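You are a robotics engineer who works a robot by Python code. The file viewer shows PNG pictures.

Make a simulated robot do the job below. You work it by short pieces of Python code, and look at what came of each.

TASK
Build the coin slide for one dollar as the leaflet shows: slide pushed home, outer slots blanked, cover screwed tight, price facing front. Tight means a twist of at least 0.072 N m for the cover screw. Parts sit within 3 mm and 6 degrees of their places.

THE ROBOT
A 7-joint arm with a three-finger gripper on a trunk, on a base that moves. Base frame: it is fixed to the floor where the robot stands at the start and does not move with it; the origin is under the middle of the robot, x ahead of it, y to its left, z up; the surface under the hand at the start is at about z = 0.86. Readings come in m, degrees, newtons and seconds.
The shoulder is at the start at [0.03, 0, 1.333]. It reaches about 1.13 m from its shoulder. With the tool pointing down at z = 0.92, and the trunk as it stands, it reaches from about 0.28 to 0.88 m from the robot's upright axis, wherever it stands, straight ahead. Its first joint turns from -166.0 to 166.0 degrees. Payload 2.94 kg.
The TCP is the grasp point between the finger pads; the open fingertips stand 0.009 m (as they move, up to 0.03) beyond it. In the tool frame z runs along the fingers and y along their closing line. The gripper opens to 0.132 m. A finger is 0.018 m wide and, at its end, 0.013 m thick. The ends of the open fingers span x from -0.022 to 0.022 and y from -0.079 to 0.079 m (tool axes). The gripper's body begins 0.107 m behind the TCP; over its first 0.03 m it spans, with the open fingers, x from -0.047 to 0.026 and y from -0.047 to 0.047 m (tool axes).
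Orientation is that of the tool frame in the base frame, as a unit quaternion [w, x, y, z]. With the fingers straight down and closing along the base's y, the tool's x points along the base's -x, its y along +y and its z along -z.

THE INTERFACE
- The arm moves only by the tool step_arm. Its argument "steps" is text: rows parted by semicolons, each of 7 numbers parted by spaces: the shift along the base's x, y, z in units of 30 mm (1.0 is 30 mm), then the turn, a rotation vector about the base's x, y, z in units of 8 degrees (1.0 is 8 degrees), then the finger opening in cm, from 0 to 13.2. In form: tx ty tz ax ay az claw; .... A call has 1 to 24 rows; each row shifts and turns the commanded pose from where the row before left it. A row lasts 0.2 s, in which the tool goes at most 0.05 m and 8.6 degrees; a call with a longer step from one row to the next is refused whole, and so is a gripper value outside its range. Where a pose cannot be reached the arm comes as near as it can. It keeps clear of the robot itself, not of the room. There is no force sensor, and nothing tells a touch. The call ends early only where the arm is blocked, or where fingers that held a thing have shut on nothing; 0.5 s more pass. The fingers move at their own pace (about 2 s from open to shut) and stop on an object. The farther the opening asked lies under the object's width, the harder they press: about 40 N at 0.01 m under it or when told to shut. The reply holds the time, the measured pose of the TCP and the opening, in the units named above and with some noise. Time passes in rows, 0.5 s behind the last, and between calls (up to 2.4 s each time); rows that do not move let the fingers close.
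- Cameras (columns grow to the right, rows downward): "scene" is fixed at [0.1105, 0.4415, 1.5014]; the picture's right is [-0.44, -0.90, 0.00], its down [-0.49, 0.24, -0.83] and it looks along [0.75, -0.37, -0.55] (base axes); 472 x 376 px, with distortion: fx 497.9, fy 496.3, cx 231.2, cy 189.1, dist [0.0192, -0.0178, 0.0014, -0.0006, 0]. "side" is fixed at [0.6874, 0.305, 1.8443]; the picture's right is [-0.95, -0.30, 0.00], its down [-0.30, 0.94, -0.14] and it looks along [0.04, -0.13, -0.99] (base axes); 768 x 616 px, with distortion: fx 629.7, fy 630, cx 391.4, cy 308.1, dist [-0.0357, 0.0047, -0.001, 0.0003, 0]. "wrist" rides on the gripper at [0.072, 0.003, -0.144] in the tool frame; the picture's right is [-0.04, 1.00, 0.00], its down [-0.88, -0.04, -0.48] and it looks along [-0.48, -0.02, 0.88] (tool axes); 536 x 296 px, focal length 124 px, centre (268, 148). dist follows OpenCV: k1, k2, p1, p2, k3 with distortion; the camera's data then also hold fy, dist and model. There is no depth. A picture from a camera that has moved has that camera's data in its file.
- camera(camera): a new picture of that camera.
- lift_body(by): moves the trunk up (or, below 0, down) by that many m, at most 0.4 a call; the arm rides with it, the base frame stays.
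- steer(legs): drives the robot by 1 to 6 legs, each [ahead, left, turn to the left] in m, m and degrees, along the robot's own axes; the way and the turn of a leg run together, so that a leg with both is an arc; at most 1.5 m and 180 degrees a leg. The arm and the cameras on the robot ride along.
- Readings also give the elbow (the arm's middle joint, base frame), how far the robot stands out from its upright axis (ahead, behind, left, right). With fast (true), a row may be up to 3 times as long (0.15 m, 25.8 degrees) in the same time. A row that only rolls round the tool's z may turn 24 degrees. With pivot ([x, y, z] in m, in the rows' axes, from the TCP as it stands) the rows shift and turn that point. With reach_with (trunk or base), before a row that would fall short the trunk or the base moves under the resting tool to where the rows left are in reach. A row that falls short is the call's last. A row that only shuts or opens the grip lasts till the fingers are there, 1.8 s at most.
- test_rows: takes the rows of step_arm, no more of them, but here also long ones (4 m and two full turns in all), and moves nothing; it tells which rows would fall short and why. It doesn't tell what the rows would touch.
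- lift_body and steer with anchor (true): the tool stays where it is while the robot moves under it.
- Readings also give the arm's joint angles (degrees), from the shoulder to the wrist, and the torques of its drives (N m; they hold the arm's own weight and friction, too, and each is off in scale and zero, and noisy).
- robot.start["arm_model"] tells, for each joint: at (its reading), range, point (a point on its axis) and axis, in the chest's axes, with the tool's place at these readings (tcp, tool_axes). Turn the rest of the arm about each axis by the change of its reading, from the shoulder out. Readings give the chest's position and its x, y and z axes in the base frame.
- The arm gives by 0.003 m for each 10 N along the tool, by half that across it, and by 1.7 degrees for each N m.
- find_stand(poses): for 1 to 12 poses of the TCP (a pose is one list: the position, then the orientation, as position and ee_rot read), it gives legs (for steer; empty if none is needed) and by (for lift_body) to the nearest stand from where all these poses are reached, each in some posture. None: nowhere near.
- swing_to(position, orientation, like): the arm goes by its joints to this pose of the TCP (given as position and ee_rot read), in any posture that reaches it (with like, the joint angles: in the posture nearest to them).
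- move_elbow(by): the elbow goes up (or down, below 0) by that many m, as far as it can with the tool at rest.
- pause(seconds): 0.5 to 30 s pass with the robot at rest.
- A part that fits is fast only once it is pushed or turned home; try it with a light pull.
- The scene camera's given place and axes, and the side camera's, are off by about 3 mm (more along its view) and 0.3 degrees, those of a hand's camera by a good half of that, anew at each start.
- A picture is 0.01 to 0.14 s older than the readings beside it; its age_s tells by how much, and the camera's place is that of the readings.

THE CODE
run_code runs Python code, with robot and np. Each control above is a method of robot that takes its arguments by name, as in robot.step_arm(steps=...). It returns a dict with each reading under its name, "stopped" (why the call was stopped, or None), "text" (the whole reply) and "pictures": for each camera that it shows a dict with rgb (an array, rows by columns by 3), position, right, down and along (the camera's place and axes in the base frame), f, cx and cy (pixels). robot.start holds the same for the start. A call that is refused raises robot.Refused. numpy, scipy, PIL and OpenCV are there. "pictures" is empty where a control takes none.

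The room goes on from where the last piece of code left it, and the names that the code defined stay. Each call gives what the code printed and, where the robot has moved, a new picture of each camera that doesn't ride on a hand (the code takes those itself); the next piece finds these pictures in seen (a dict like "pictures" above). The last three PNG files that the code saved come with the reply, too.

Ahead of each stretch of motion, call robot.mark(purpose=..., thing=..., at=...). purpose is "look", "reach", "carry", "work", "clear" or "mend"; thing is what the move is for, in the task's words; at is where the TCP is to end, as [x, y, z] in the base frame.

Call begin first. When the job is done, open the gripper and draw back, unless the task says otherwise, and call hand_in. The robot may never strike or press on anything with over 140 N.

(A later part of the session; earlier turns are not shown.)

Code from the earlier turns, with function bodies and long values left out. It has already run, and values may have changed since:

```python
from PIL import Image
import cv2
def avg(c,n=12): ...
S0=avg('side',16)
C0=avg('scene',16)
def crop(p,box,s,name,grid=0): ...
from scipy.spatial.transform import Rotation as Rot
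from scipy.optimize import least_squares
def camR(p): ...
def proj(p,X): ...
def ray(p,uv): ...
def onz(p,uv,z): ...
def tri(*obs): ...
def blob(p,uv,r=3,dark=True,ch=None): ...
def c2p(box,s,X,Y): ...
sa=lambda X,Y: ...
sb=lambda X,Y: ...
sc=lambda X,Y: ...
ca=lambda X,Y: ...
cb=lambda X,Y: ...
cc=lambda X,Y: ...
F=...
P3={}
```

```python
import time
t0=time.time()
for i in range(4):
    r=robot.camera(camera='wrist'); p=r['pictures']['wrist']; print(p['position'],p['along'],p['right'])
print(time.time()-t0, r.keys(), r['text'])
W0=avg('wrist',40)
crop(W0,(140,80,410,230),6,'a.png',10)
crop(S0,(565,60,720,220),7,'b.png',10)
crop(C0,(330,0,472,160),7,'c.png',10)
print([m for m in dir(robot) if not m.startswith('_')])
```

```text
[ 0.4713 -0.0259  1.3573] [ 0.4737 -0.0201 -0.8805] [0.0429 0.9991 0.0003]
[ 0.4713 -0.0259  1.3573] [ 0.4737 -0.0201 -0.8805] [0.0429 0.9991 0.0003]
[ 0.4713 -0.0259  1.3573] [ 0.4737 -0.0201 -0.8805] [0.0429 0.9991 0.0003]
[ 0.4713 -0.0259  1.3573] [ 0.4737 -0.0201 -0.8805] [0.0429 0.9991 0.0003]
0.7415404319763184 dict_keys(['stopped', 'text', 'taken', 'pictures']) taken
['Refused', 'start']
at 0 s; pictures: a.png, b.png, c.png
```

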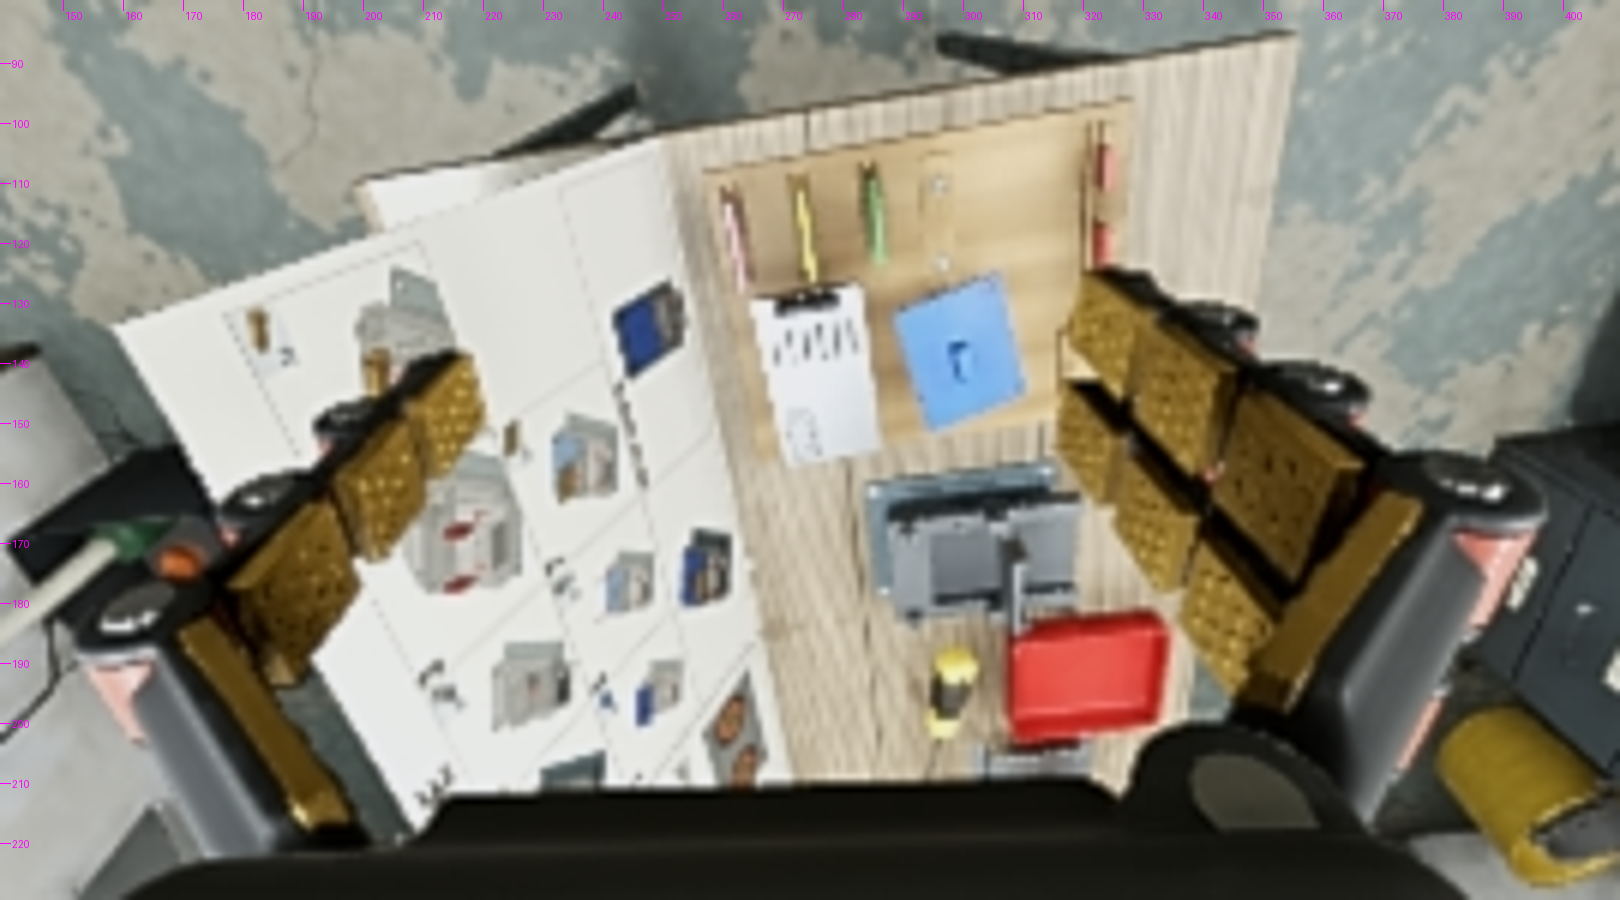

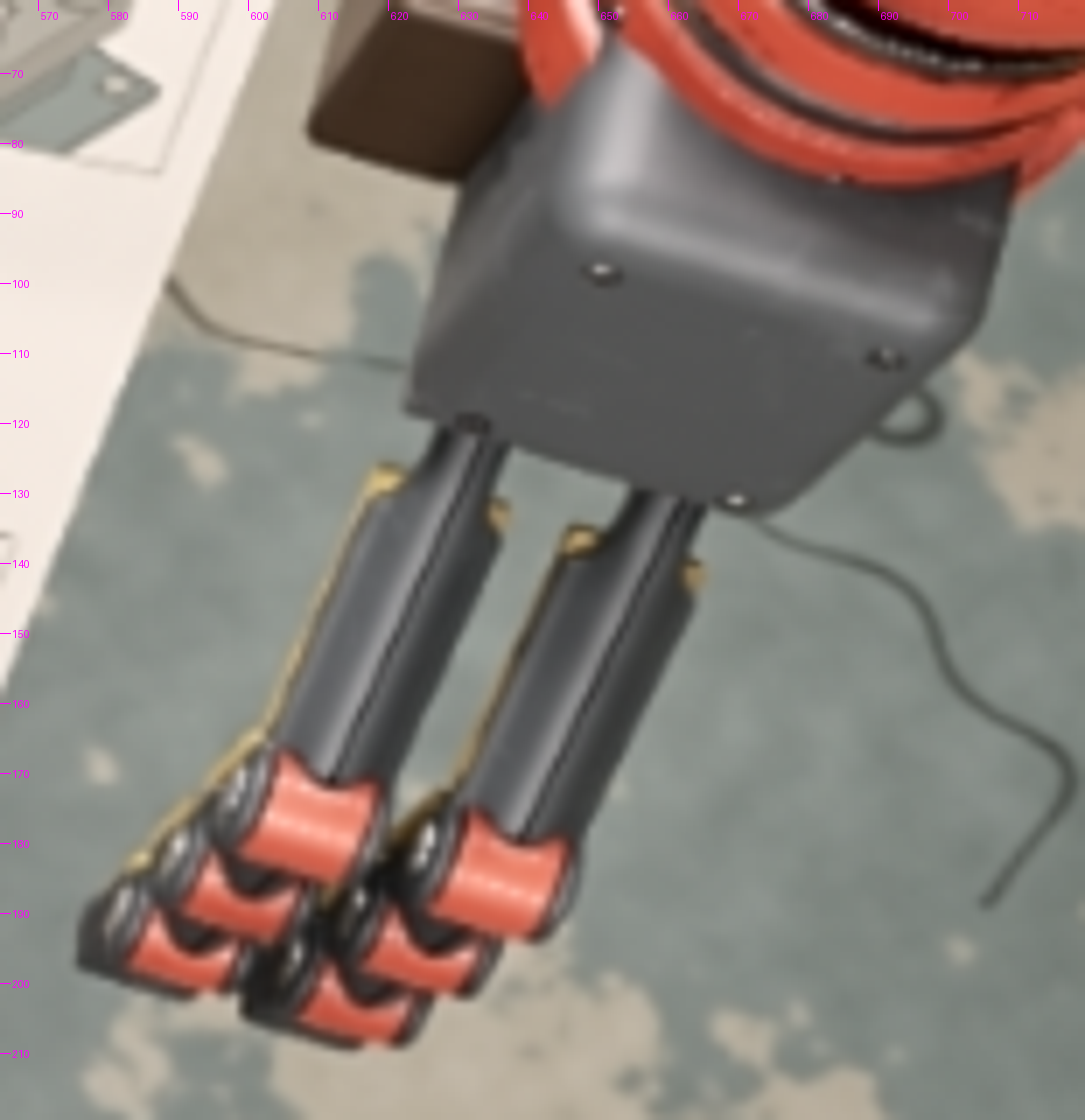

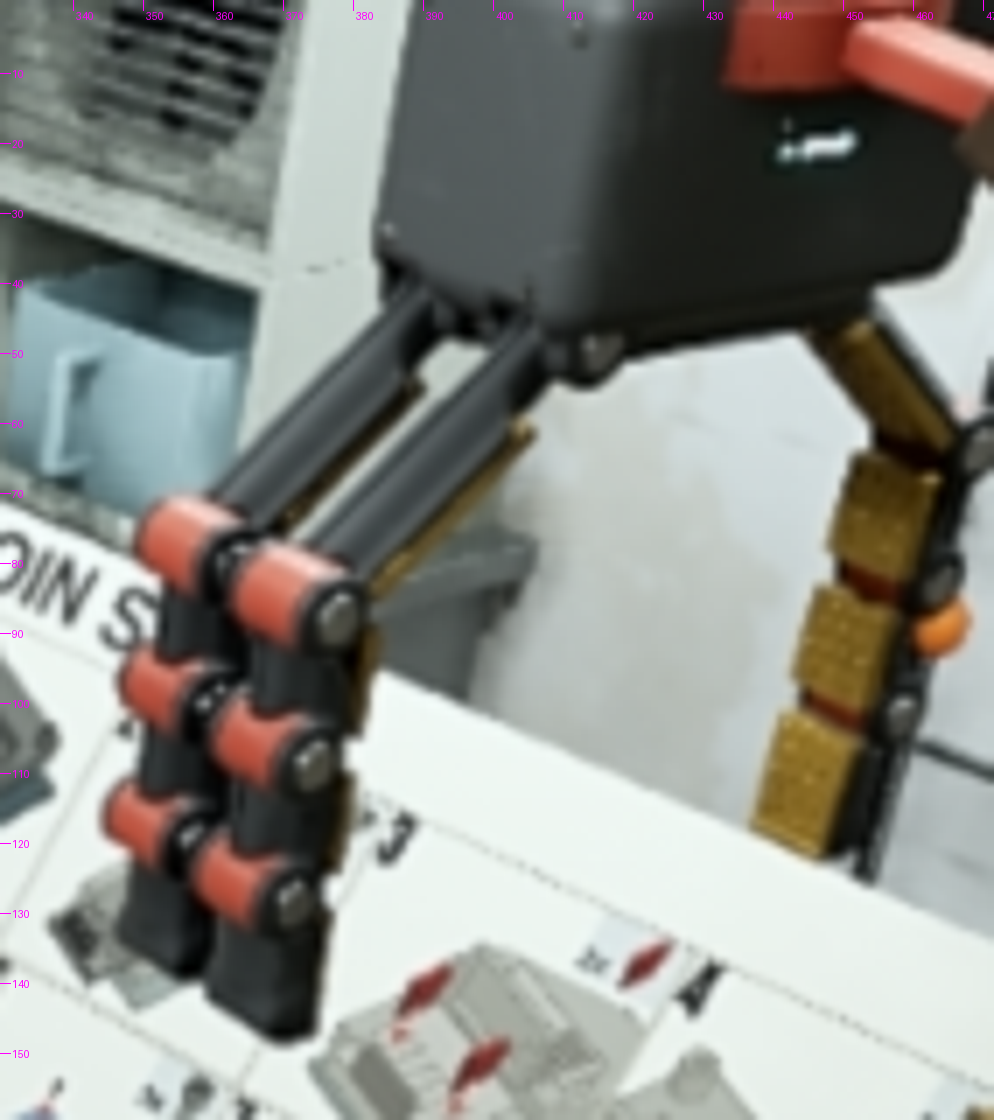

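```python
R0=np.diag([-1.,1,-1])
def Rq(q): return (Rot.from_rotvec(np.radians([q[4],q[5],0]))*Rot.from_euler('z',q[3],degrees=True)).as_matrix()@R0
def quatR(e): return Rot.from_quat([e[1],e[2],e[3],e[0]]).as_matrix()
Q=np.array([0.5433,-0.0289,1.2130,0,0,0.]); G=13.2
LOG=[]
def plan(wps,vp=0.04,vr=8.2,blend=0.35,ease=2.0,q0=None,g0=None):
    """wps: (q[6], grip or None[, vp]); rounded corners, eased start and stop"""
    pts=[np.array(Q if q0 is None else q0,float)]+[np.array(list(w[0])+[0]*(6-len(w[0])),float) for w in wps]
    gs=[];g=G if g0 is None else g0
    for w in wps:
        g=g if w[1] is None else w[1]; gs.append(g)
    vs=[w[2] if len(w)>2 else vp for w in wps]
    D=[];seg=[]
    n=len(pts)-1
    L=[max(np.linalg.norm((pts[i+1]-pts[i])[:3]),1e-6) for i in range(n)]
    fr=[(0,0)]+[(blend*min(L[i-1],L[i])/L[i-1],blend*min(L[i-1],L[i])/L[i]) for i in range(1,n)]+[(0,0)]
    for i in range(n):
        a,b=pts[i],pts[i+1]
        for t in np.linspace(fr[i][1],1-fr[i+1][0],100): D.append(a+(b-a)*t); seg.append(i)
        if i<n-1:
            A=b+(a-b)*fr[i+1][0]; B=b+(pts[i+2]-b)*fr[i+1][1]
            for t in np.linspace(0,1,40)[1:-1]: D.append((1-t)**2*A+2*t*(1-t)*b+t*t*B); seg.append(i if t<.5 else i+1)
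    D=np.array(D); seg=np.array(seg); d=np.diff(D,axis=0)
    dl=np.linalg.norm(d[:,:3],axis=1); v=np.array(vs)[seg[1:]].astype(float)
    acc=0.014
    for i in range(1,len(v)): v[i]=min(v[i],np.sqrt(v[i-1]**2+2*acc*dl[i]))
    for i in range(len(v)-2,-1,-1): v[i]=min(v[i],np.sqrt(v[i+1]**2+2*acc*dl[i]))
    s=np.r_[0,np.cumsum(np.maximum(dl/v,np.linalg.norm(d[:,3:],axis=1)/vr)+1e-9)]
    N=int(np.ceil(s[-1]+ease-0.5)); N=max(N,1); e=min(ease,N/2)
    tt=np.linspace(0,N,N*50+1); vv=np.clip(np.minimum(tt,N-tt)/max(e,1e-6),0,1); ss=np.cumsum(vv); ss=ss/ss[-1]*s[-1]
    if np.diff(ss[::50]).max()>1.03:
        N+=1; e=min(ease,N/2); tt=np.linspace(0,N,N*50+1); vv=np.clip(np.minimum(tt,N-tt)/max(e,1e-6),0,1); ss=np.cumsum(vv); ss=ss/ss[-1]*s[-1]
    out=[]
    for x in ss[50::50]:
        q=np.array([np.interp(x,s,D[:,k]) for k in range(6)]); out.append((q,gs[seg[min(np.searchsorted(s,x),len(seg)-1)]]))
    return out
def rows(path,q0=None):
    q=Q if q0 is None else q0; o=[]
    for q1,g in path:
        d=(q1[:3]-q[:3])/0.03; a=np.degrees(Rot.from_matrix(Rq(q1)@Rq(q).T).as_rotvec())/8
        o.append(' '.join('%.5f'%x for x in [*d,*a])+' %.2f'%g); q=q1
    return '; '.join(o)
def show(r):
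    e=np.degrees(Rot.from_matrix(quatR(r['ee_rot'])@Rq(Q).T).as_rotvec())
    print('t',r['t'],'stop',r['stopped'],'Q',Q,'dpos mm',((np.array(r['position'])-Q[:3])*1e3).round(1),'drot',e.round(2),'w',r['gripper_width'])
    print('   J',r['joint angles'],'T',r['joint torques'],'chest',r['chest position'])
def run(path,quiet=False):
    global Q,G,LAST
    for i in range(0,len(path),24):
        pp=path[i:i+24]
        r=robot.step_arm(steps=rows(pp)); Q=pp[-1][0].copy(); G=pp[-1][1]; LAST=r
        LOG.append((Q.copy(),G,{k:v for k,v in r.items() if k!='pictures'}))
        if not quiet or r['stopped']: show(r)
        if r['stopped']: print(r['text']); raise RuntimeError('stopped')
    return r
def go(*wps,**k): return run(plan(wps,**k))
def grip(g): return run([(Q.copy(),g)])
def mark(p,t,at): robot.mark(purpose=p,thing=t,at=[round(float(x),4) for x in at[:3]])
SH=[dict(Q=Q.copy(),G=G,S=S0,C=C0,W=W0,r=robot.start)]
def shot(nw=24,nf=4):
    global S,C,W
    S=avg('side',nf);C=avg('scene',nf);W=avg('wrist',nw)
    SH.append(dict(Q=Q.copy(),G=G,S=S,C=C,W=W,r=LAST))
    print('shot',len(SH)-1,'cam in cmd tool',Rq(Q).T@(W['position']-Q[:3]),'rot',np.degrees(Rot.from_matrix(camR(W).T@camR(W0)@R0@Rq(Q).T).as_rotvec()).round(2))
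tgt=[0.642,-0.005,0.99,96.7]
pth=plan([(tgt,1.6)]); print(len(pth)); print(robot.test_rows(steps=rows(pth))['text'])
mark('reach','slide',tgt); r=run(pth); print(r['text']); shot()
crop(W,(170,60,370,220),6,'a.png',10)
```

```text
14
every row is in reach
t 3.9 stop None Q [ 0.642 -0.005  0.99  96.7    0.     0.   ] dpos mm [-2.1 -1.2  0. ] drot [-0.25  0.07  0.11] w 0.0156
   J [0.5, 35.2, 26.2, 85.7, -0.3, 32.8, -97.1] T [-0.42, -30.8, -22.1, -7.17, 0.09, -0.22, -0.18] chest [0.007, 0.0021, 1.3315]
t: 3.9
position: [0.6399, -0.0062, 0.99]
ee_rot: [0.002, 0.748, -0.664, 0.001]
gripper_width: 0.0156
joint angles: [0.5, 35.2, 26.2, 85.7, -0.3, 32.8, -97.1]
joint torques: [-0.42, -30.8, -22.1, -7.17, 0.09, -0.22, -0.18]
elbow: [0.3774, -0.0025, 1.589]
joints allow a turn about the tool's z of: [270.0, -70.0]
trunk travel left (down, up): [-0.397, 0.143]
robot x, y, heading: [-0.0017, 0.0014, 0.1]
stands out: [0.694, 0.27, 0.276, 0.27]
chest position: [0.007, 0.0021, 1.3315]
chest axes: [[1.0, 0.0, -0.0057], [0.0, 1.0, -0.0009], [0.0057, 0.0009, 1.0]]
shot 1 cam in cmd tool [ 0.0706  0.0053 -0.1451] rot [-0.04  0.21  0.09]
at 4 s; pictures: scene, side, a.png
```

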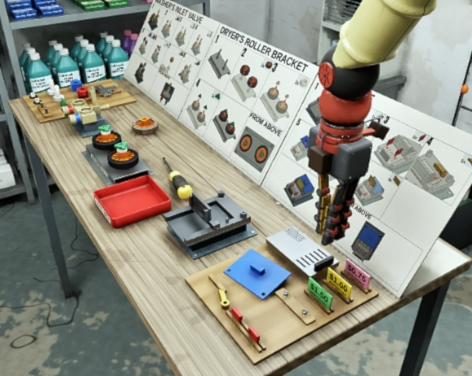

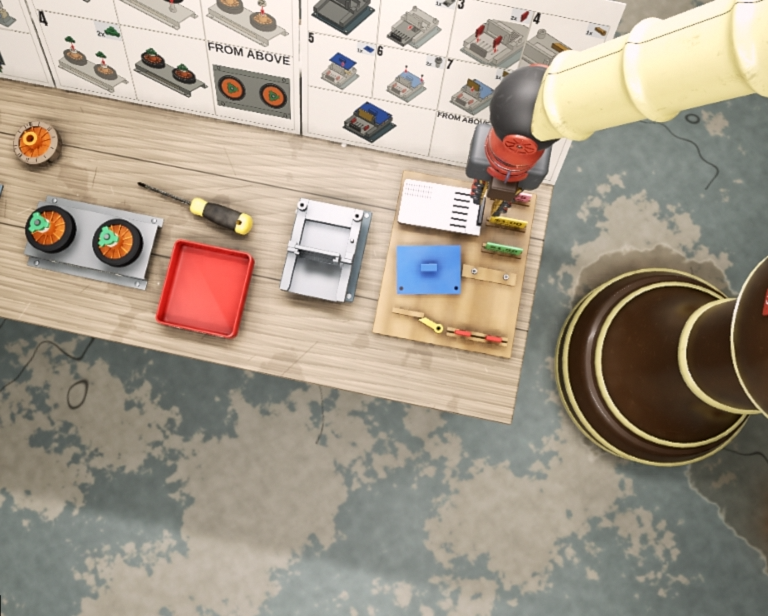

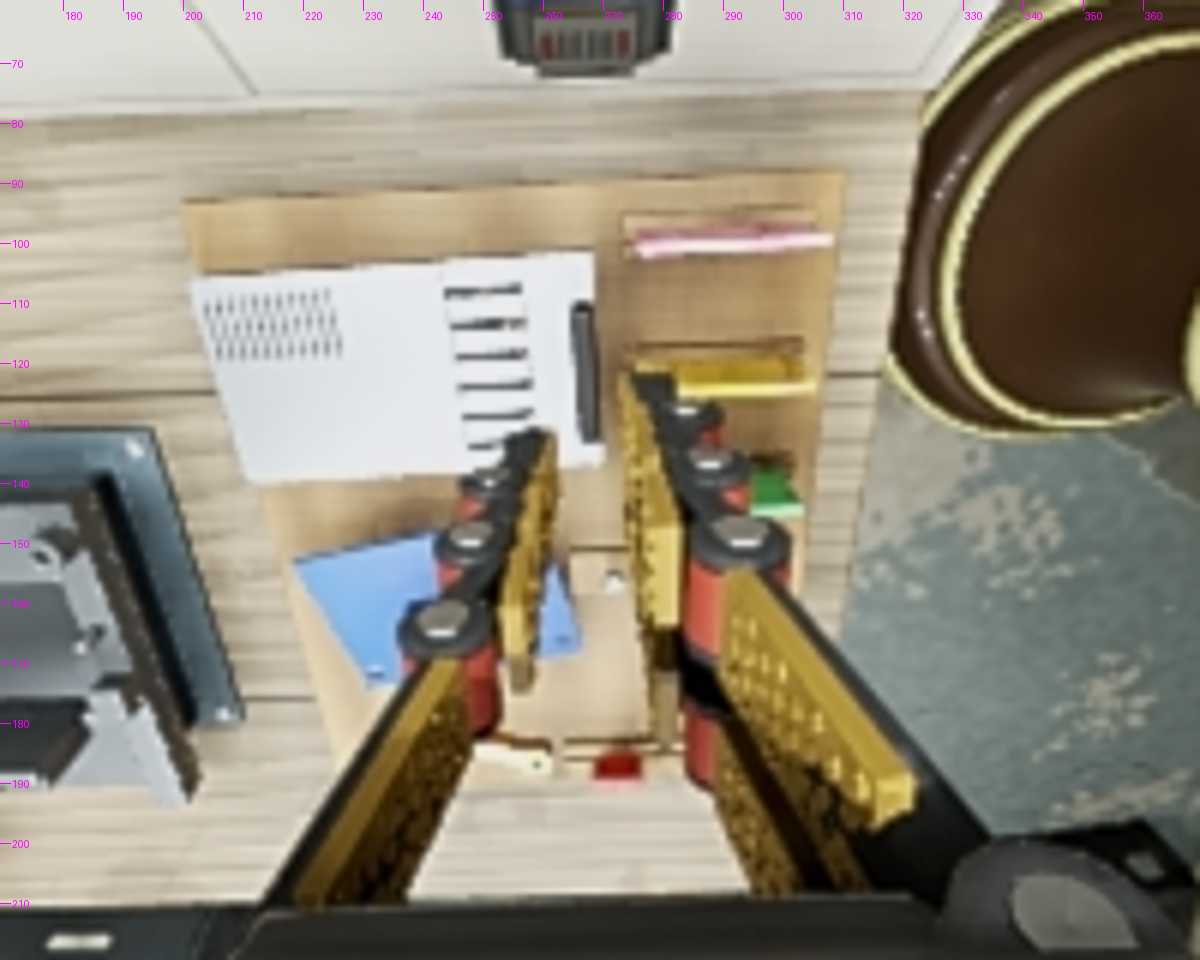

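```python
for s in SH:
    r=s['r']; print(quatR(r['ee_rot']).T@(s['W']['position']-r['position']))
RR=[]
for i in range(5):
    r=robot.pause(seconds=0.5); p=robot.camera(camera='wrist')['pictures']['wrist']; RR.append((r,p))
    print(r['t'],r['position'],r['ee_rot'],r['gripper_width'],r['joint angles'],r['joint torques'],r['elbow'],r['chest position'],p['position'],p['along'])
W1b=avg('wrist',24)
print(cv2.phaseCorrelate(W['rgbf'][60:125,180:310].mean(2),W1b['rgbf'][60:125,180:310].mean(2)))
crop(C,(295,120,385,260),9,'a.png',10)
crop(S,(455,110,560,240),9,'b.png',10)
crop(W1b,(0,0,536,220),3,'c.png',20)
```

```text
[ 0.0721  0.003  -0.1454]
[ 0.0702  0.0034 -0.1448]
4.4 [0.6401, -0.0062, 0.9897] [0.003, 0.748, -0.664, 0.001] 0.0156 [0.5, 35.2, 26.2, 85.7, -0.3, 32.9, -97.1] [-0.27, -31.94, -22.21, -6.62, 0.03, -0.25, -0.2] [0.3754, -0.0012, 1.5851] [0.0072, 0.0022, 1.3315] [ 0.6453 -0.0757  1.1348] [-0.0399  0.472  -0.8807]
4.9 [0.64, -0.0062, 0.9898] [0.003, 0.748, -0.664, 0.001] 0.0156 [0.5, 35.2, 26.2, 85.7, -0.3, 32.9, -97.1] [-0.33, -31.0, -22.21, -7.05, 0.09, -0.19, -0.2] [0.3754, -0.0012, 1.5851] [0.0071, 0.0022, 1.3315] [ 0.6452 -0.0757  1.1349] [-0.0398  0.4721 -0.8807]
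5.4 [0.64, -0.0062, 0.9898] [0.003, 0.748, -0.664, 0.001] 0.0156 [0.5, 35.2, 26.2, 85.7, -0.3, 32.9, -97.1] [-0.32, -31.48, -22.11, -6.77, 0.07, -0.18, -0.17] [0.3754, -0.0012, 1.5851] [0.0071, 0.0022, 1.3315] [ 0.6452 -0.0757  1.1349] [-0.0398  0.4721 -0.8807]
6.0 [0.64, -0.0062, 0.9898] [0.003, 0.748, -0.664, 0.001] 0.0156 [0.5, 35.2, 26.2, 85.7, -0.3, 32.9, -97.1] [-0.4, -31.31, -22.3, -6.72, 0.04, -0.2, -0.19] [0.3754, -0.0012, 1.5851] [0.0071, 0.0022, 1.3315] [ 0.6452 -0.0757  1.1349] [-0.0398  0.4721 -0.8807]
6.5 [0.64, -0.0062, 0.9898] [0.003, 0.748, -0.664, 0.001] 0.0156 [0.5, 35.2, 26.2, 85.7, -0.3, 32.9, -97.1] [-0.24, -31.4, -22.25, -6.81, 0.06, -0.26, -0.17] [0.3754, -0.0012, 1.5851] [0.0071, 0.0022, 1.3315] [ 0.6452 -0.0757  1.1348] [-0.0398  0.4721 -0.8807]
((0.45024740121517937, 0.03429318376657875), 0.9845919811676559)
at 6 s; pictures: scene, side, a.png, b.png, c.png
```

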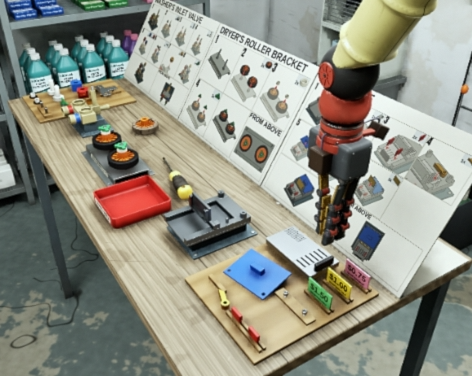

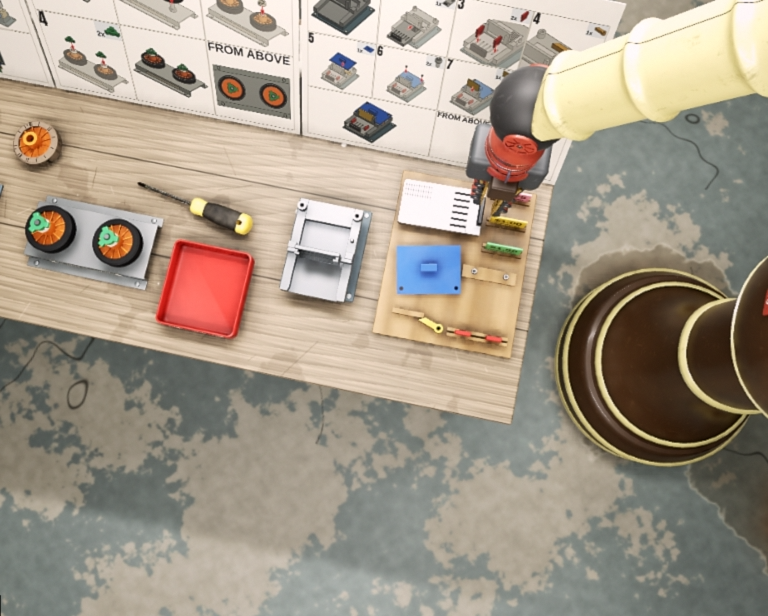

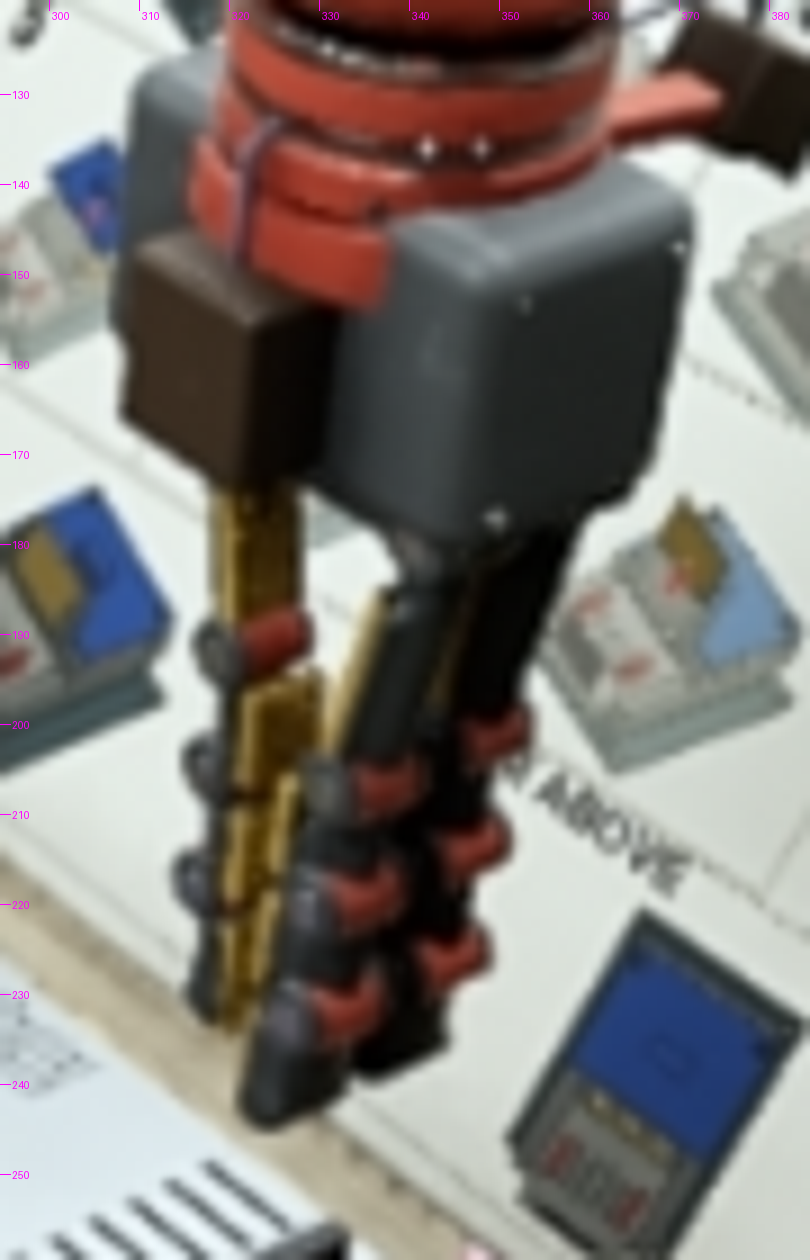

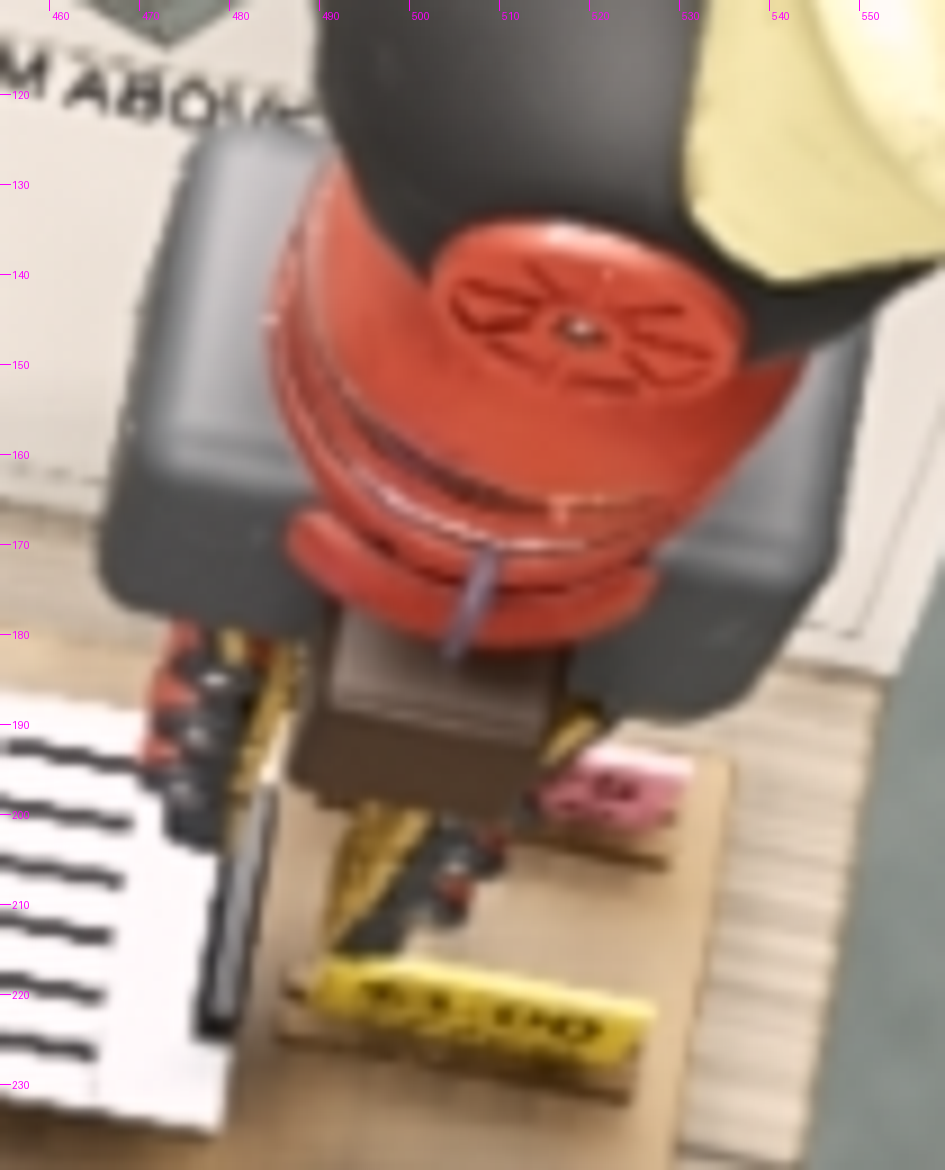

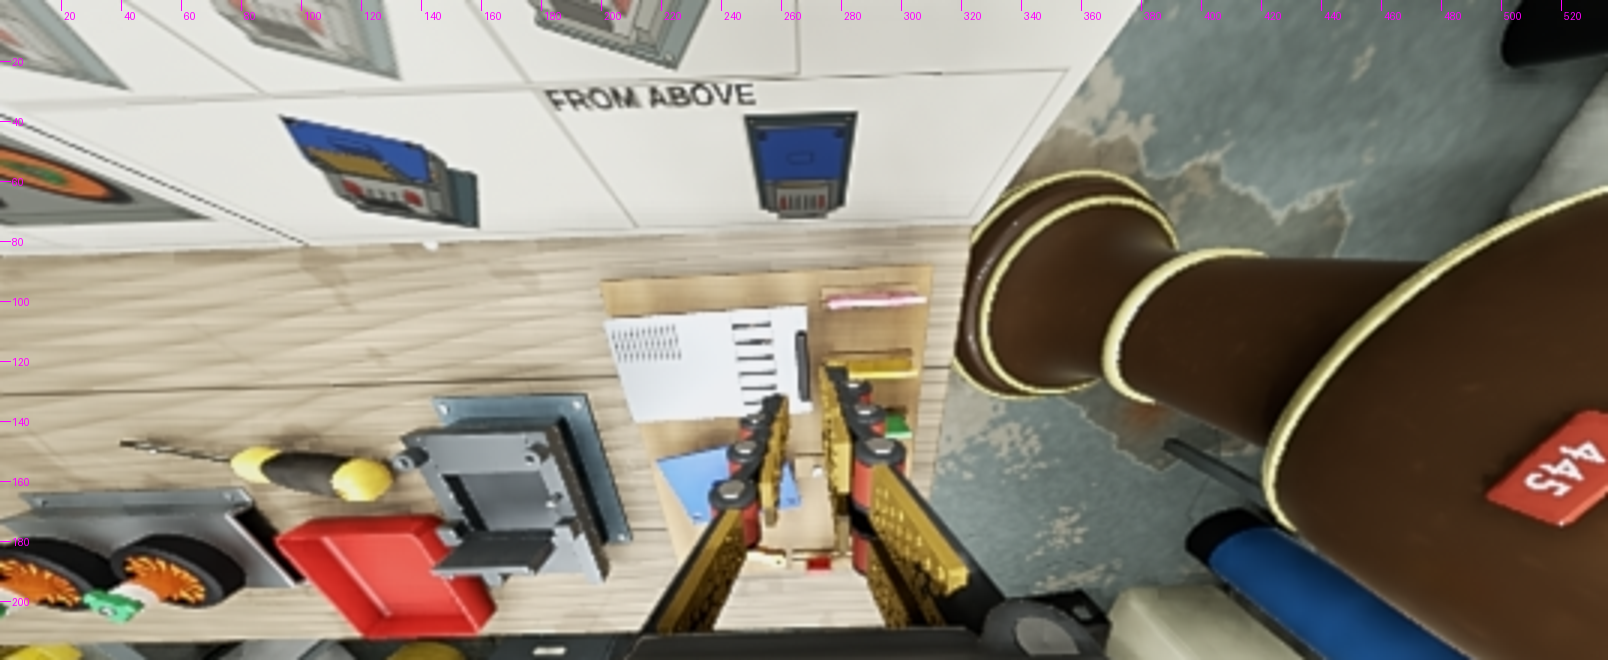

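```python
from scipy.sparse import lil_matrix
SH[1]['W']=W1b; SH[1]['r']=RR[-1][0]; W=W1b
w1=lambda X,Y:c2p((170,60),6,X,Y); w0=lambda X,Y:c2p((140,80),6,X,Y)
OBS={}  # (view,name)->(uv, 2x2 sqrt-info)
I2=np.eye(2)
for k,(a,b) in F.items(): OBS['S',k]=(a,I2/.4); OBS['C',k]=(b,I2/.4)
for k,v in dict(slideD=(190,277),slideC=(592,252),slideB=(603,464),slideA=(247,483),slot6=(483,291),boltBR=(135,447),boltFR=(223,713),bossR=(41,553),scr1=(614,580),pawlH=(538,764),covH1=(375,671),covH2=(563,638),boardC=(845,172),yelB=(815,386),pin=(80,648)).items(): OBS[1,k]=(w1(*v),I2/.4)
for k,v in dict(slideD=(788,467),slideC=(753,298),slideB=(861,285),slideA=(881,450),scr1=(942,264),scr2=(940,185),boardB=(1133,98),boardC=(703,171),covC1=(1026,394),covC2=(999,272),covC3=(892,311),boltBR=(877,491),boltFR=(1046,469),blank2=(1105,165)).items(): OBS[0,k]=(w0(*v),I2/.4)
def adj(p,d,local=False):
    q=dict(p); R=camR(p).T
    if local: q['position']=p['position']+R@d[:3]; R=R@Rot.from_rotvec(d[3:6]).as_matrix()
    else: q['position']=p['position']+d[:3]; R=Rot.from_rotvec(d[3:6]).as_matrix()@R
    q['right'],q['down'],q['along']=R.T; return q
CAL={'S':np.zeros(6),'C':np.zeros(6),'HE':np.zeros(6),'K':np.array([-.5,-.5,0,0,0,0])}
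def camv(v,cal=None,img=None):
    cal=CAL if cal is None else cal
    if v=='S': return adj(S0 if img is None else img,cal['S'])
    if v=='C': return adj(C0 if img is None else img,cal['C'])
    q=adj(adj(SH[v]['W'],cal['HE'],True),cal.get(v,np.zeros(6))); q['cx']+=cal['K'][0]; q['cy']+=cal['K'][1]; q['f']+=cal['K'][2]; return q
def cams(i=-1):
    i=i%len(SH); return camv('S',img=SH[i]['S']),camv('C',img=SH[i]['C']),camv(i)
rad=np.radians
def sig(k):
    if k in('S','C'): return np.array([.004]*3+[rad(.3)]*3)
    if k=='HE': return np.array([.002]*3+[rad(.2)]*3)
    if k=='K': return np.array([.5,.5,.2,1,1,1])
    return np.array([.0008]*3+[rad(.12)]*3)
def BA(iters=6,verbose=True):
    views=sorted({v for v,k in OBS},key=str)
    for v in views: CAL.setdefault(v,np.zeros(6))
    cnt={}
    for v,k in OBS: cnt[k]=cnt.get(k,0)+1
    names=[k for k in cnt if cnt[k]>=2]; ni={k:i for i,k in enumerate(names)}
    keys=['HE','K']+views; ki={k:i for i,k in enumerate(keys)}; nc=6*len(keys); n=nc+3*len(names)
    by={v:[k for (vv,k) in OBS if vv==v and k in ni] for v in views}
    for it in range(iters):
        H=np.zeros((n,n)); g=np.zeros(n); st={}
        for k in keys:
            i=6*ki[k]; w=1/sig(k)**2; m=np.array([-.5,-.5,0,0,0,0]) if k=='K' else 0
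            H[range(i,i+6),range(i,i+6)]+=w; g[i:i+6]+=w*(CAL[k]-m)
        for v in views:
            ks=by[v]
            if not ks: continue
            X=np.array([P3[k] for k in ks]); U=np.array([OBS[v,k][0] for k in ks]); A=np.array([OBS[v,k][1] for k in ks])
            c=camv(v); pr=lambda c,X:np.atleast_2d(proj(c,X)); p0=pr(c,X); r=np.einsum('nij,nj->ni',A,p0-U); e=np.linalg.norm(r,axis=1); w=1/(1+(e/2)**2)
            dep=[v] if v in('S','C') else ['HE','K',v]; Jc=[];idx=[]
            for d in dep:
                for j in range(6):
                    cal=dict(CAL); cal[d]=CAL[d].copy(); cal[d][j]+=1e-6; Jc.append((pr(camv(v,cal),X)-p0)/1e-6); idx.append(6*ki[d]+j)
            for j in range(3): Jc.append((pr(c,X+1e-6*np.eye(3)[j])-p0)/1e-6)
            J=np.einsum('nij,knj->nik',A,np.array(Jc))
            for m,k in enumerate(ks):
                ii=idx+[nc+3*ni[k]+j for j in range(3)]; H[np.ix_(ii,ii)]+=w[m]*J[m].T@J[m]; g[ii]+=w[m]*J[m].T@r[m]
            st[v]=(len(ks),round(float(np.median(e)),2))
        H[range(nc,n),range(nc,n)]+=1/.02**2
        dx=-np.linalg.solve(H,g)
        for k in keys: CAL[k]=CAL[k]+dx[6*ki[k]:6*ki[k]+6]
        for k in names: P3[k]=P3[k]+dx[nc+3*ni[k]:nc+3*ni[k]+3]
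    if verbose:
        print(st)
        for k in keys: print(k,CAL[k][:3] if k=='K' else ((CAL[k][:3]*1e3).round(1),np.degrees(CAL[k][3:]).round(2)))
BA()
# leaflet plane from a few marks
la=lambda X,Y:c2p((295,0),4,X,Y); lb=lambda X,Y:c2p((255,60),5,X,Y)
Sx,Cx,_=cams(0)
LP=[tri((Sx,a),(Cx,b)) for a,b in [(la(758,515),lb(556,803)),(la(880,538),lb(651,866)),(la(306,571),lb(195,733)),(la(1172,293),lb(996,673)),(la(205,140),lb(310,324)),(la(174,209),lb(259,376))]]
for x in LP: print(x)
A=np.array([x[0] for x in LP]); Lc=A.mean(0); Ln=np.linalg.svd(A-Lc)[2][2]; Ln*=np.sign(Ln[2]); print(Lc,Ln,(A-Lc)@Ln)
```

```text
{0: (14, 0.67), 1: (15, 0.42), 'C': (38, 0.38), 'S': (38, 0.3)}
HE (array([ 0.2, -0.5, -0.3]), array([ 0.13,  0.03, -0.05]))
K [-0.3869 -0.3004  0.0068]
0 (array([-0. ,  0.1, -0. ]), array([ 0.02,  0.02, -0.02]))
1 (array([ 0.1, -0.1,  0. ]), array([-0.02, -0.02,  0.04]))
C (array([-0.4, -0.5, -0.6]), array([-0.09,  0.  ,  0.02]))
S (array([-0.7,  0.1,  0.6]), array([ 0.17,  0.09, -0.19]))
(array([ 0.6728, -0.122 ,  0.9326]), array([ 0.0965, -0.1035, -0.1679,  0.0576]))
(array([ 0.6258, -0.1268,  0.934 ]), array([ 0.1621, -0.1693, -0.2675,  0.0954]))
(array([ 0.8394, -0.071 ,  0.8747]), array([ 0.176 , -0.2144, -0.3618,  0.1003]))
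(array([ 0.561 , -0.1937,  1.0383]), array([ 0.3013, -0.2718, -0.455 ,  0.1988]))
(array([ 0.8977, -0.1526,  1.0277]), array([ 0.2969, -0.3324, -0.6576,  0.213 ]))
(array([ 0.9067, -0.137 ,  1.0027]), array([-0.051 ,  0.0585,  0.1135, -0.0353]))
[ 0.7506 -0.1338  0.9683] [-0.0902  0.8643  0.4949] [-0.0004  0.0004 -0.     -0.     -0.0001  0.0002]
at 6 s; pictures: none, as the robot has not moved
```

```python
from PIL import ImageDraw
def rect(c,o,ax,ay,nx,ny,res):
    gx,gy=np.meshgrid((np.arange(nx)-(nx-1)/2)*res,(np.arange(ny)-(ny-1)/2)*res)
    X=np.asarray(o)+gx.reshape(-1,1)*ax+gy.reshape(-1,1)*ay
    uv=proj(c,X).astype(np.float32).reshape(ny,nx,2)
    return cv2.remap(c['rgbf'].astype(np.float32),uv[...,0],uv[...,1],cv2.INTER_CUBIC),uv
def basis(n):
    ax=np.array([1.,0,0]); ax=ax-n*(ax@n); ax/=np.linalg.norm(ax); return ax,np.cross(n,ax)
def jac(c,X,ax,ay): 
    p=proj(c,X); return np.c_[(proj(c,X+ax*1e-4)-p),(proj(c,X+ay*1e-4)-p)]/1e-4
def match(ref,c,X,n,half=0.018,res=0.0007,mincc=0.93,wrist=False):
    ax,ay=basis(n); N=int(half/res)*2+1; M=10
    if (X-c['position'])@c['along']<0.03: return None
    a,ua=rect(ref,X,ax,ay,N,N,res); b,ub=rect(c,X,ax,ay,N+2*M,N+2*M,res)
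    for u,cc_ in((ua,ref),(ub,c)):
        h,w=cc_['rgb'].shape[:2]
        if h==296: h=205
        if u.min()<1 or u[...,0].max()>w-2 or u[...,1].max()>h-2: return None
    J=jac(c,X,ax,ay); sv=np.linalg.svd(J)[1]
    if sv[1]<220: return None
    pr_=1/np.linalg.svd(jac(ref,X,ax,ay))[1].mean(); pc=1/sv.mean(); pm=max(pr_,pc)
    a=cv2.GaussianBlur(a.mean(2),(0,0),np.sqrt(.6*(pm**2-pr_**2)+.1*pm**2)/res); b=cv2.GaussianBlur(b.mean(2),(0,0),np.sqrt(.6*(pm**2-pc**2)+.1*pm**2)/res)
    m=cv2.matchTemplate(b,a,cv2.TM_CCOEFF_NORMED); _,cc,_,(x,y)=cv2.minMaxLoc(m)
    if cc<mincc or min(x,y)<1 or max(x,y)>2*M-1: return None
    g=np.array([m[y,x+1]-m[y,x-1],m[y+1,x]-m[y-1,x]])/2
    hxy=(m[y+1,x+1]+m[y-1,x-1]-m[y+1,x-1]-m[y-1,x+1])/4
    Hh=-np.array([[m[y,x+1]+m[y,x-1]-2*cc,hxy],[hxy,m[y+1,x]+m[y-1,x]-2*cc]])
    ev,V=np.linalg.eigh(Hh)
    if ev[0]<=1e-5: return None
    d=np.linalg.solve(Hh,g)
    if abs(d).max()>1.5: return None
    d=(np.array([x,y])-M+d)*res
    cov=J@(V@np.diag(.04*max(1-cc,.005)/ev)@V.T*res**2)@J.T+I2*.08**2
    return proj(c,X+d[0]*ax+d[1]*ay),np.linalg.cholesky(np.linalg.inv(cov)).T,cc
LM={}
Sx,Cx,_=cams(0)
gS=S0['rgbf'].mean(2).astype(np.float32)
msk=np.zeros(gS.shape,np.uint8); cv2.fillPoly(msk,[np.array([(60,12),(600,12),(548,168),(60,78)])],1)
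for i,uv in enumerate(cv2.goodFeaturesToTrack(gS,110,0.002,13,mask=msk,blockSize=9)[:,0]):
    v=ray(Sx,uv); X=Sx['position']+v*((Lc-Sx['position'])@Ln)/(v@Ln); k='L%d'%i; P3[k]=X; LM[k]=Ln; OBS['S',k]=(uv.astype(float),I2/.08)
msk=np.zeros(gS.shape,np.uint8); cv2.fillPoly(msk,[np.array([(70,98),(400,160),(368,338),(515,365),(508,415),(70,328)])],1)
for poly in [[(20,190),(170,210),(150,295),(20,270)],[(130,175),(260,205),(255,245),(130,195)],[(170,235),(262,250),(240,345),(150,325)],[(295,193),(377,208),(357,310),(274,296)]]: cv2.fillPoly(msk,[np.array(poly)],0)
msk=cv2.erode(msk,np.ones((21,21),np.uint8)); Z=np.array([0,0,1.])
for i,uv in enumerate(cv2.goodFeaturesToTrack(gS,70,0.01,14,mask=msk,blockSize=15)[:,0]):
    k='T%d'%i; P3[k]=onz(Sx,uv,0.857); LM[k]=Z; OBS['S',k]=(uv.astype(float),I2/.08)
def track(v):
    ref=camv('S'); c=camv(v); n=0
    for k,nn in LM.items():
        vv=ray(ref,OBS['S',k][0]); X=ref['position']+vv*((P3[k]-ref['position'])@vv)
        m=match(ref,c,X,nn,mincc=0.93 if k[0]!='T' else 0.85)
        OBS.pop((v,k),None)
        if m: OBS[v,k]=m[:2]; n+=1
    return n
for it in range(2):
    print([track(v) for v in ['C',0,1]]); BA(4)
def plane(pref):
    A=np.array([P3[k] for k in LM if k[0]==pref and sum((v,k) in OBS for v in CAL)>=3]); c=A.mean(0); n=np.linalg.svd(A-c)[2][2]; return len(A),c,n,((A-c)@n).std()
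print(plane('L'),plane('T'))
for k in F: print(k,P3[k])
```

```text
[110, 10, 30]
{0: (24, 0.55), 1: (45, 0.32), 'C': (148, 0.35), 'S': (164, 0.2)}
HE (array([-0.1, -2.1, -0.4]), array([0.11, 0.02, 0.04]))
K [-0.3654 -0.6014  0.0667]
0 (array([-0.2,  0.2, -0.4]), array([ 0.02,  0.04, -0.04]))
1 (array([ 0.2, -0.1,  0.3]), array([-0.  , -0.01,  0.03]))
C (array([-0.2, -1.4, -0.4]), array([-0.17,  0.04,  0.14]))
S (array([-0.1,  0.8,  2.3]), array([ 0.11,  0.12, -0.1 ]))
[106, 11, 37]
{0: (25, 0.69), 1: (52, 0.39), 'C': (144, 0.32), 'S': (167, 0.21)}
HE (array([-0.1, -2. , -0.4]), array([0.14, 0.01, 0.04]))
K [-0.3509 -0.678   0.0794]
0 (array([-0.2,  0.2, -0.4]), array([ 0.02,  0.03, -0.05]))
1 (array([ 0.2, -0.1,  0.3]), array([-0.02, -0.01,  0.04]))
C (array([-0.3, -1.4, -0.5]), array([-0.17,  0.03,  0.14]))
S (array([0.3, 0.3, 2.5]), array([ 0.14,  0.14, -0.1 ]))
(19, array([ 0.7339, -0.1331,  0.9626]), array([ 0.0909, -0.8607, -0.5009]), np.float64(0.00015816200147913563)) (6, array([0.8972, 0.0477, 0.8604]), array([-0.0001, -0.0013,  1.    ]), np.float64(0.0001893075120752078))
bossL [0.904  0.0722 0.9181]
bossR [0.8192 0.0625 0.9155]
pin [0.8146 0.1008 0.9172]
boltBR [0.8112 0.0439 0.8656]
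boltFR [0.7973 0.1775 0.8645]
pocketL [0.8952 0.0881 0.9063]
pocketR [0.824  0.0803 0.9063]
railFRo [0.7974 0.1932 0.9058]
railFLo [0.897  0.2035 0.9054]
covH1 [0.7228 0.1415 0.8724]
covH2 [0.6408 0.1155 0.8747]
covC1 [0.7268 0.1518 0.8702]
covC2 [0.6314 0.1218 0.8741]
covC3 [0.6542 0.0505 0.886 ]
knob1 [0.7012 0.1098 0.8919]
knob2 [0.6775 0.1014 0.891 ]
knob3 [0.6808 0.0911 0.8918]
pawlH [0.6486 0.185  0.8789]
pawlT [0.6818 0.1817 0.8791]
scr1 [0.6222 0.0819 0.8792]
scr2 [0.5721 0.0764 0.8807]
blank1 [0.6118 0.1816 0.8909]
blank2 [0.5639 0.1759 0.8911]
slideA [0.7591 0.044  0.8873]
slideB [0.631  0.0276 0.8884]
slideC [ 0.6411 -0.0436  0.8875]
slideD [ 0.7695 -0.0257  0.8869]
slot1 [0.6676 0.0226 0.888 ]
slot6 [ 0.6747 -0.0295  0.888 ]
lipA [0.637  0.0134 0.9059]
lipB [ 0.6426 -0.0281  0.9053]
yelA [ 0.6224 -0.0042  0.9047]
yelB [ 0.5669 -0.0112  0.9039]
boardA [0.7444 0.2203 0.8658]
boardB [0.5278 0.1939 0.8663]
boardC [ 0.5606 -0.0718  0.8672]
sdtip [1.1841 0.1047 0.866 ]
sdhole [0.9955 0.1221 0.8921]
at 6 s; pictures: none, as the robot has not moved
```

```python
TH=6.7
E1=np.array([np.cos(rad(TH)),np.sin(rad(TH)),0]); E2=np.array([-E1[1],E1[0],0]); ET=np.array([E1,E2,Z])
T2B=lambda *a:np.array(a if len(a)==3 else a[0],float)@ET; B2T=lambda X:np.asarray(X,float)[...,:3]@ET.T
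Rm=Rot.from_matrix([quatR(s['r']['ee_rot']).T@camR(s['W']).T for s in SH]); print(Rm.as_rotvec(degrees=True)); Rm=Rm.mean().as_matrix(); pm=np.array([.072,.003,-.1444])
def tool(i=-1):
    i%=len(SH); c=adj(SH[i]['W'],CAL.get(i,np.zeros(6))); R=camR(c).T@Rm.T; return c['position']-R@pm,R
def intool(X,i=-1): p,R=tool(i); return (np.asarray(X)-p)@R
def fromtool(x,i=-1): p,R=tool(i); return np.asarray(x)@R.T+p
def top(c,u0,u1,v0,v1,z,name,res=0.0002,step=0.01,lines=()):
    nx=int(round((u1-u0)/res))+1; ny=int(round((v1-v0)/res))+1
    a,_=rect(c,T2B((u0+u1)/2,(v0+v1)/2,z),E1,-E2,nx,ny,res); im=Image.fromarray(np.clip(a,0,255).astype(np.uint8)); d=ImageDraw.Draw(im)
    us=np.arange(np.ceil(u0/step),u1/step)*step; vs=np.arange(np.ceil(v0/step),v1/step)*step
    for u in us:
        d.text(((u-u0)/res-8,2),'%d'%round(u*1e3),fill=(255,0,255))
        for v in vs: x,y=(u-u0)/res,(v1-v)/res; d.line([(x-3,y),(x+3,y)],fill=(255,0,255)); d.line([(x,y-3),(x,y+3)],fill=(255,0,255))
    for v in vs: d.text((2,(v1-v)/res-5),'%d'%round(v*1e3),fill=(255,0,255))
    for L in lines: d.line([((p[0]-u0)/res,(v1-p[1])/res) for p in L],fill=(0,255,0))
    if name: im.save(name)
    return im
def hcat(ims,name):
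    o=Image.new('RGB',(sum(i.width for i in ims),max(i.height for i in ims))); x=0
    for i in ims: o.paste(i,(x,0)); x+=i.width
    o.save(name); return o
def view(c,X,hw,s,lines=(),name=None,hh=None,gain=1):
    u,v=proj(c,X); hh=hh or hw; box=(int(u-hw),int(v-hh),int(u-hw)+2*hw,int(v-hh)+2*hh)
    im=crop(np.clip(255*(np.clip(c['rgbf'],0,255)/255)**(1/gain),0,255).astype(np.uint8),box,s,'/tmp/_v.jpg',10); d=ImageDraw.Draw(im)
    for L in lines:
        p=(np.atleast_2d(proj(c,L))-box[:2]+.5)*s
        if len(p)==1: x,y=p[0]; d.line([(x-4,y),(x+4,y)],fill=(0,255,0)); d.line([(x,y-4),(x,y+4)],fill=(0,255,0))
        else: d.line([tuple(x) for x in p],fill=(0,255,0))
    if name: im.save(name)
    print('box',box[:2],s); return im
def boxl(a,b,f=lambda x:x):
    x0,y0,z0=a;x1,y1,z1=b; o=[]
    for z in(z0,z1): o.append(f(np.array([[x0,y0,z],[x1,y0,z],[x1,y1,z],[x0,y1,z],[x0,y0,z]])))
    for x in(x0,x1):
        for y in(y0,y1): o.append(f(np.array([[x,y,z0],[x,y,z1]])))
    return o
Sx,Cx,Wx=cams(1)
print(tool(1)[0],tool(0)[0])
c1=lambda X,Y:c2p((295,120),9,X,Y); s1=lambda X,Y:c2p((455,110),9,X,Y)
for nm,o in dict(ftipnear=[(Sx,s1(325,955)),(Cx,c1(238,1112))],knuck=[(Sx,s1(420,895)),(Cx,c1(288,1035))],thk=[(Sx,s1(182,785)),(Cx,c1(188,882))],thtip=[(Sx,s1(238,858)),(Cx,c1(232,1035))]).items():
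    X,r=tri(*o); print(nm,intool(X),r)
def ontool(c,uv,ax,val,i=-1):
    p,R=tool(i); o=(c['position']-p)@R; v=ray(c,uv)@R; return o+v*(val-o[ax])/v[ax]
print(ontool(Wx,w1(618,374),0,.022),ontool(Wx,w1(557,433),0,.009),ontool(Wx,w1(672,376),0,.022))
def fing(w,zt,i=-1):
    f=lambda x:fromtool(x,i)
    return boxl([.004,w/2,zt-.02],[.022,w/2+.013,zt],f)+boxl([-.022,w/2,zt-.02],[-.004,w/2+.013,zt],f)+boxl([-.009,-w/2-.013,zt-.02],[.009,-w/2,zt],f)
L=fing(.0156,.028); X=fromtool([0,0,.01])
hcat([view(Cx,X,25,11,L),view(Sx,X,25,11,L),view(Wx,X,25,11,L)],'a.png')
for k in F: print(k,B2T(P3[k]))
hcat([top(Sx,.59,.70,-.13,-.03,.9055,None,.00015),top(camv('S'),.59,.70,-.13,-.03,.9055,None,.00015),top(Wx,.59,.70,-.13,-.03,.9055,None,.00015)][1:],'b.png')
```

```text
[[-21.9215 -22.8949  90.4938]
 [-22.1358 -22.9626  90.4046]]
[ 0.6393 -0.0046  0.9904] [ 0.5425 -0.0287  1.2122]
ftipnear [-0.0215  0.0096  0.0286] [ 0.1601 -0.1879 -0.2785  0.0814]
knuck [-0.0182  0.0193  0.0042] [-0.6046  0.697   1.0433 -0.3142]
thk [-0.0091 -0.0206 -0.002 ] [-0.3163  0.3695  0.5727 -0.1688]
thtip [-0.0086 -0.007   0.0269] [ 0.2054 -0.2403 -0.3634  0.1068]
[0.022  0.0078 0.0275] [ 0.009  -0.0073  0.0247] [0.022  0.0201 0.0241]
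box (302, 202) 11
box (463, 171) 11
box (242, 116) 11
bossL [ 0.9063 -0.0338  0.9181]
bossR [ 0.8209 -0.0335  0.9155]
pin [0.8208 0.0051 0.9172]
boltBR [ 0.8108 -0.0511  0.8656]
boltFR [0.8126 0.0833 0.8645]
pocketL [ 0.8993 -0.0169  0.9063]
pocketR [ 0.8277 -0.0163  0.9063]
railFRo [0.8145 0.0989 0.9058]
railFLo [0.9146 0.0974 0.9054]
covH1 [0.7344 0.0562 0.8724]
covH2 [0.6499 0.0399 0.8747]
covC1 [0.7396 0.0659 0.8702]
covC2 [0.6413 0.0473 0.8741]
covC3 [ 0.6556 -0.0262  0.886 ]
knob1 [0.7092 0.0272 0.8919]
knob2 [0.6848 0.0217 0.891 ]
knob3 [0.6868 0.011  0.8918]
pawlH [0.6657 0.1081 0.8789]
pawlT [0.6984 0.1009 0.8791]
scr1 [0.6275 0.0088 0.8792]
scr2 [0.5771 0.0092 0.8807]
blank1 [0.6288 0.109  0.8909]
blank2 [0.5806 0.1089 0.8911]
slideA [ 0.759  -0.0448  0.8873]
slideB [ 0.6299 -0.0462  0.8884]
slideC [ 0.6316 -0.1181  0.8875]
slideD [ 0.7612 -0.1153  0.8869]
slot1 [ 0.6656 -0.0555  0.888 ]
slot6 [ 0.6666 -0.108   0.888 ]
lipA [ 0.6342 -0.061   0.9059]
lipB [ 0.6349 -0.1029  0.9053]
yelA [ 0.6177 -0.0767  0.9047]
yelB [ 0.5617 -0.0772  0.9039]
boardA [0.765  0.1319 0.8658]
boardB [0.5468 0.131  0.8663]
boardC [ 0.5484 -0.1367  0.8672]
sdtip [ 1.1883 -0.0341  0.866 ]
sdhole [1.0029 0.0052 0.8921]
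at 6 s; pictures: a.png, b.png
```

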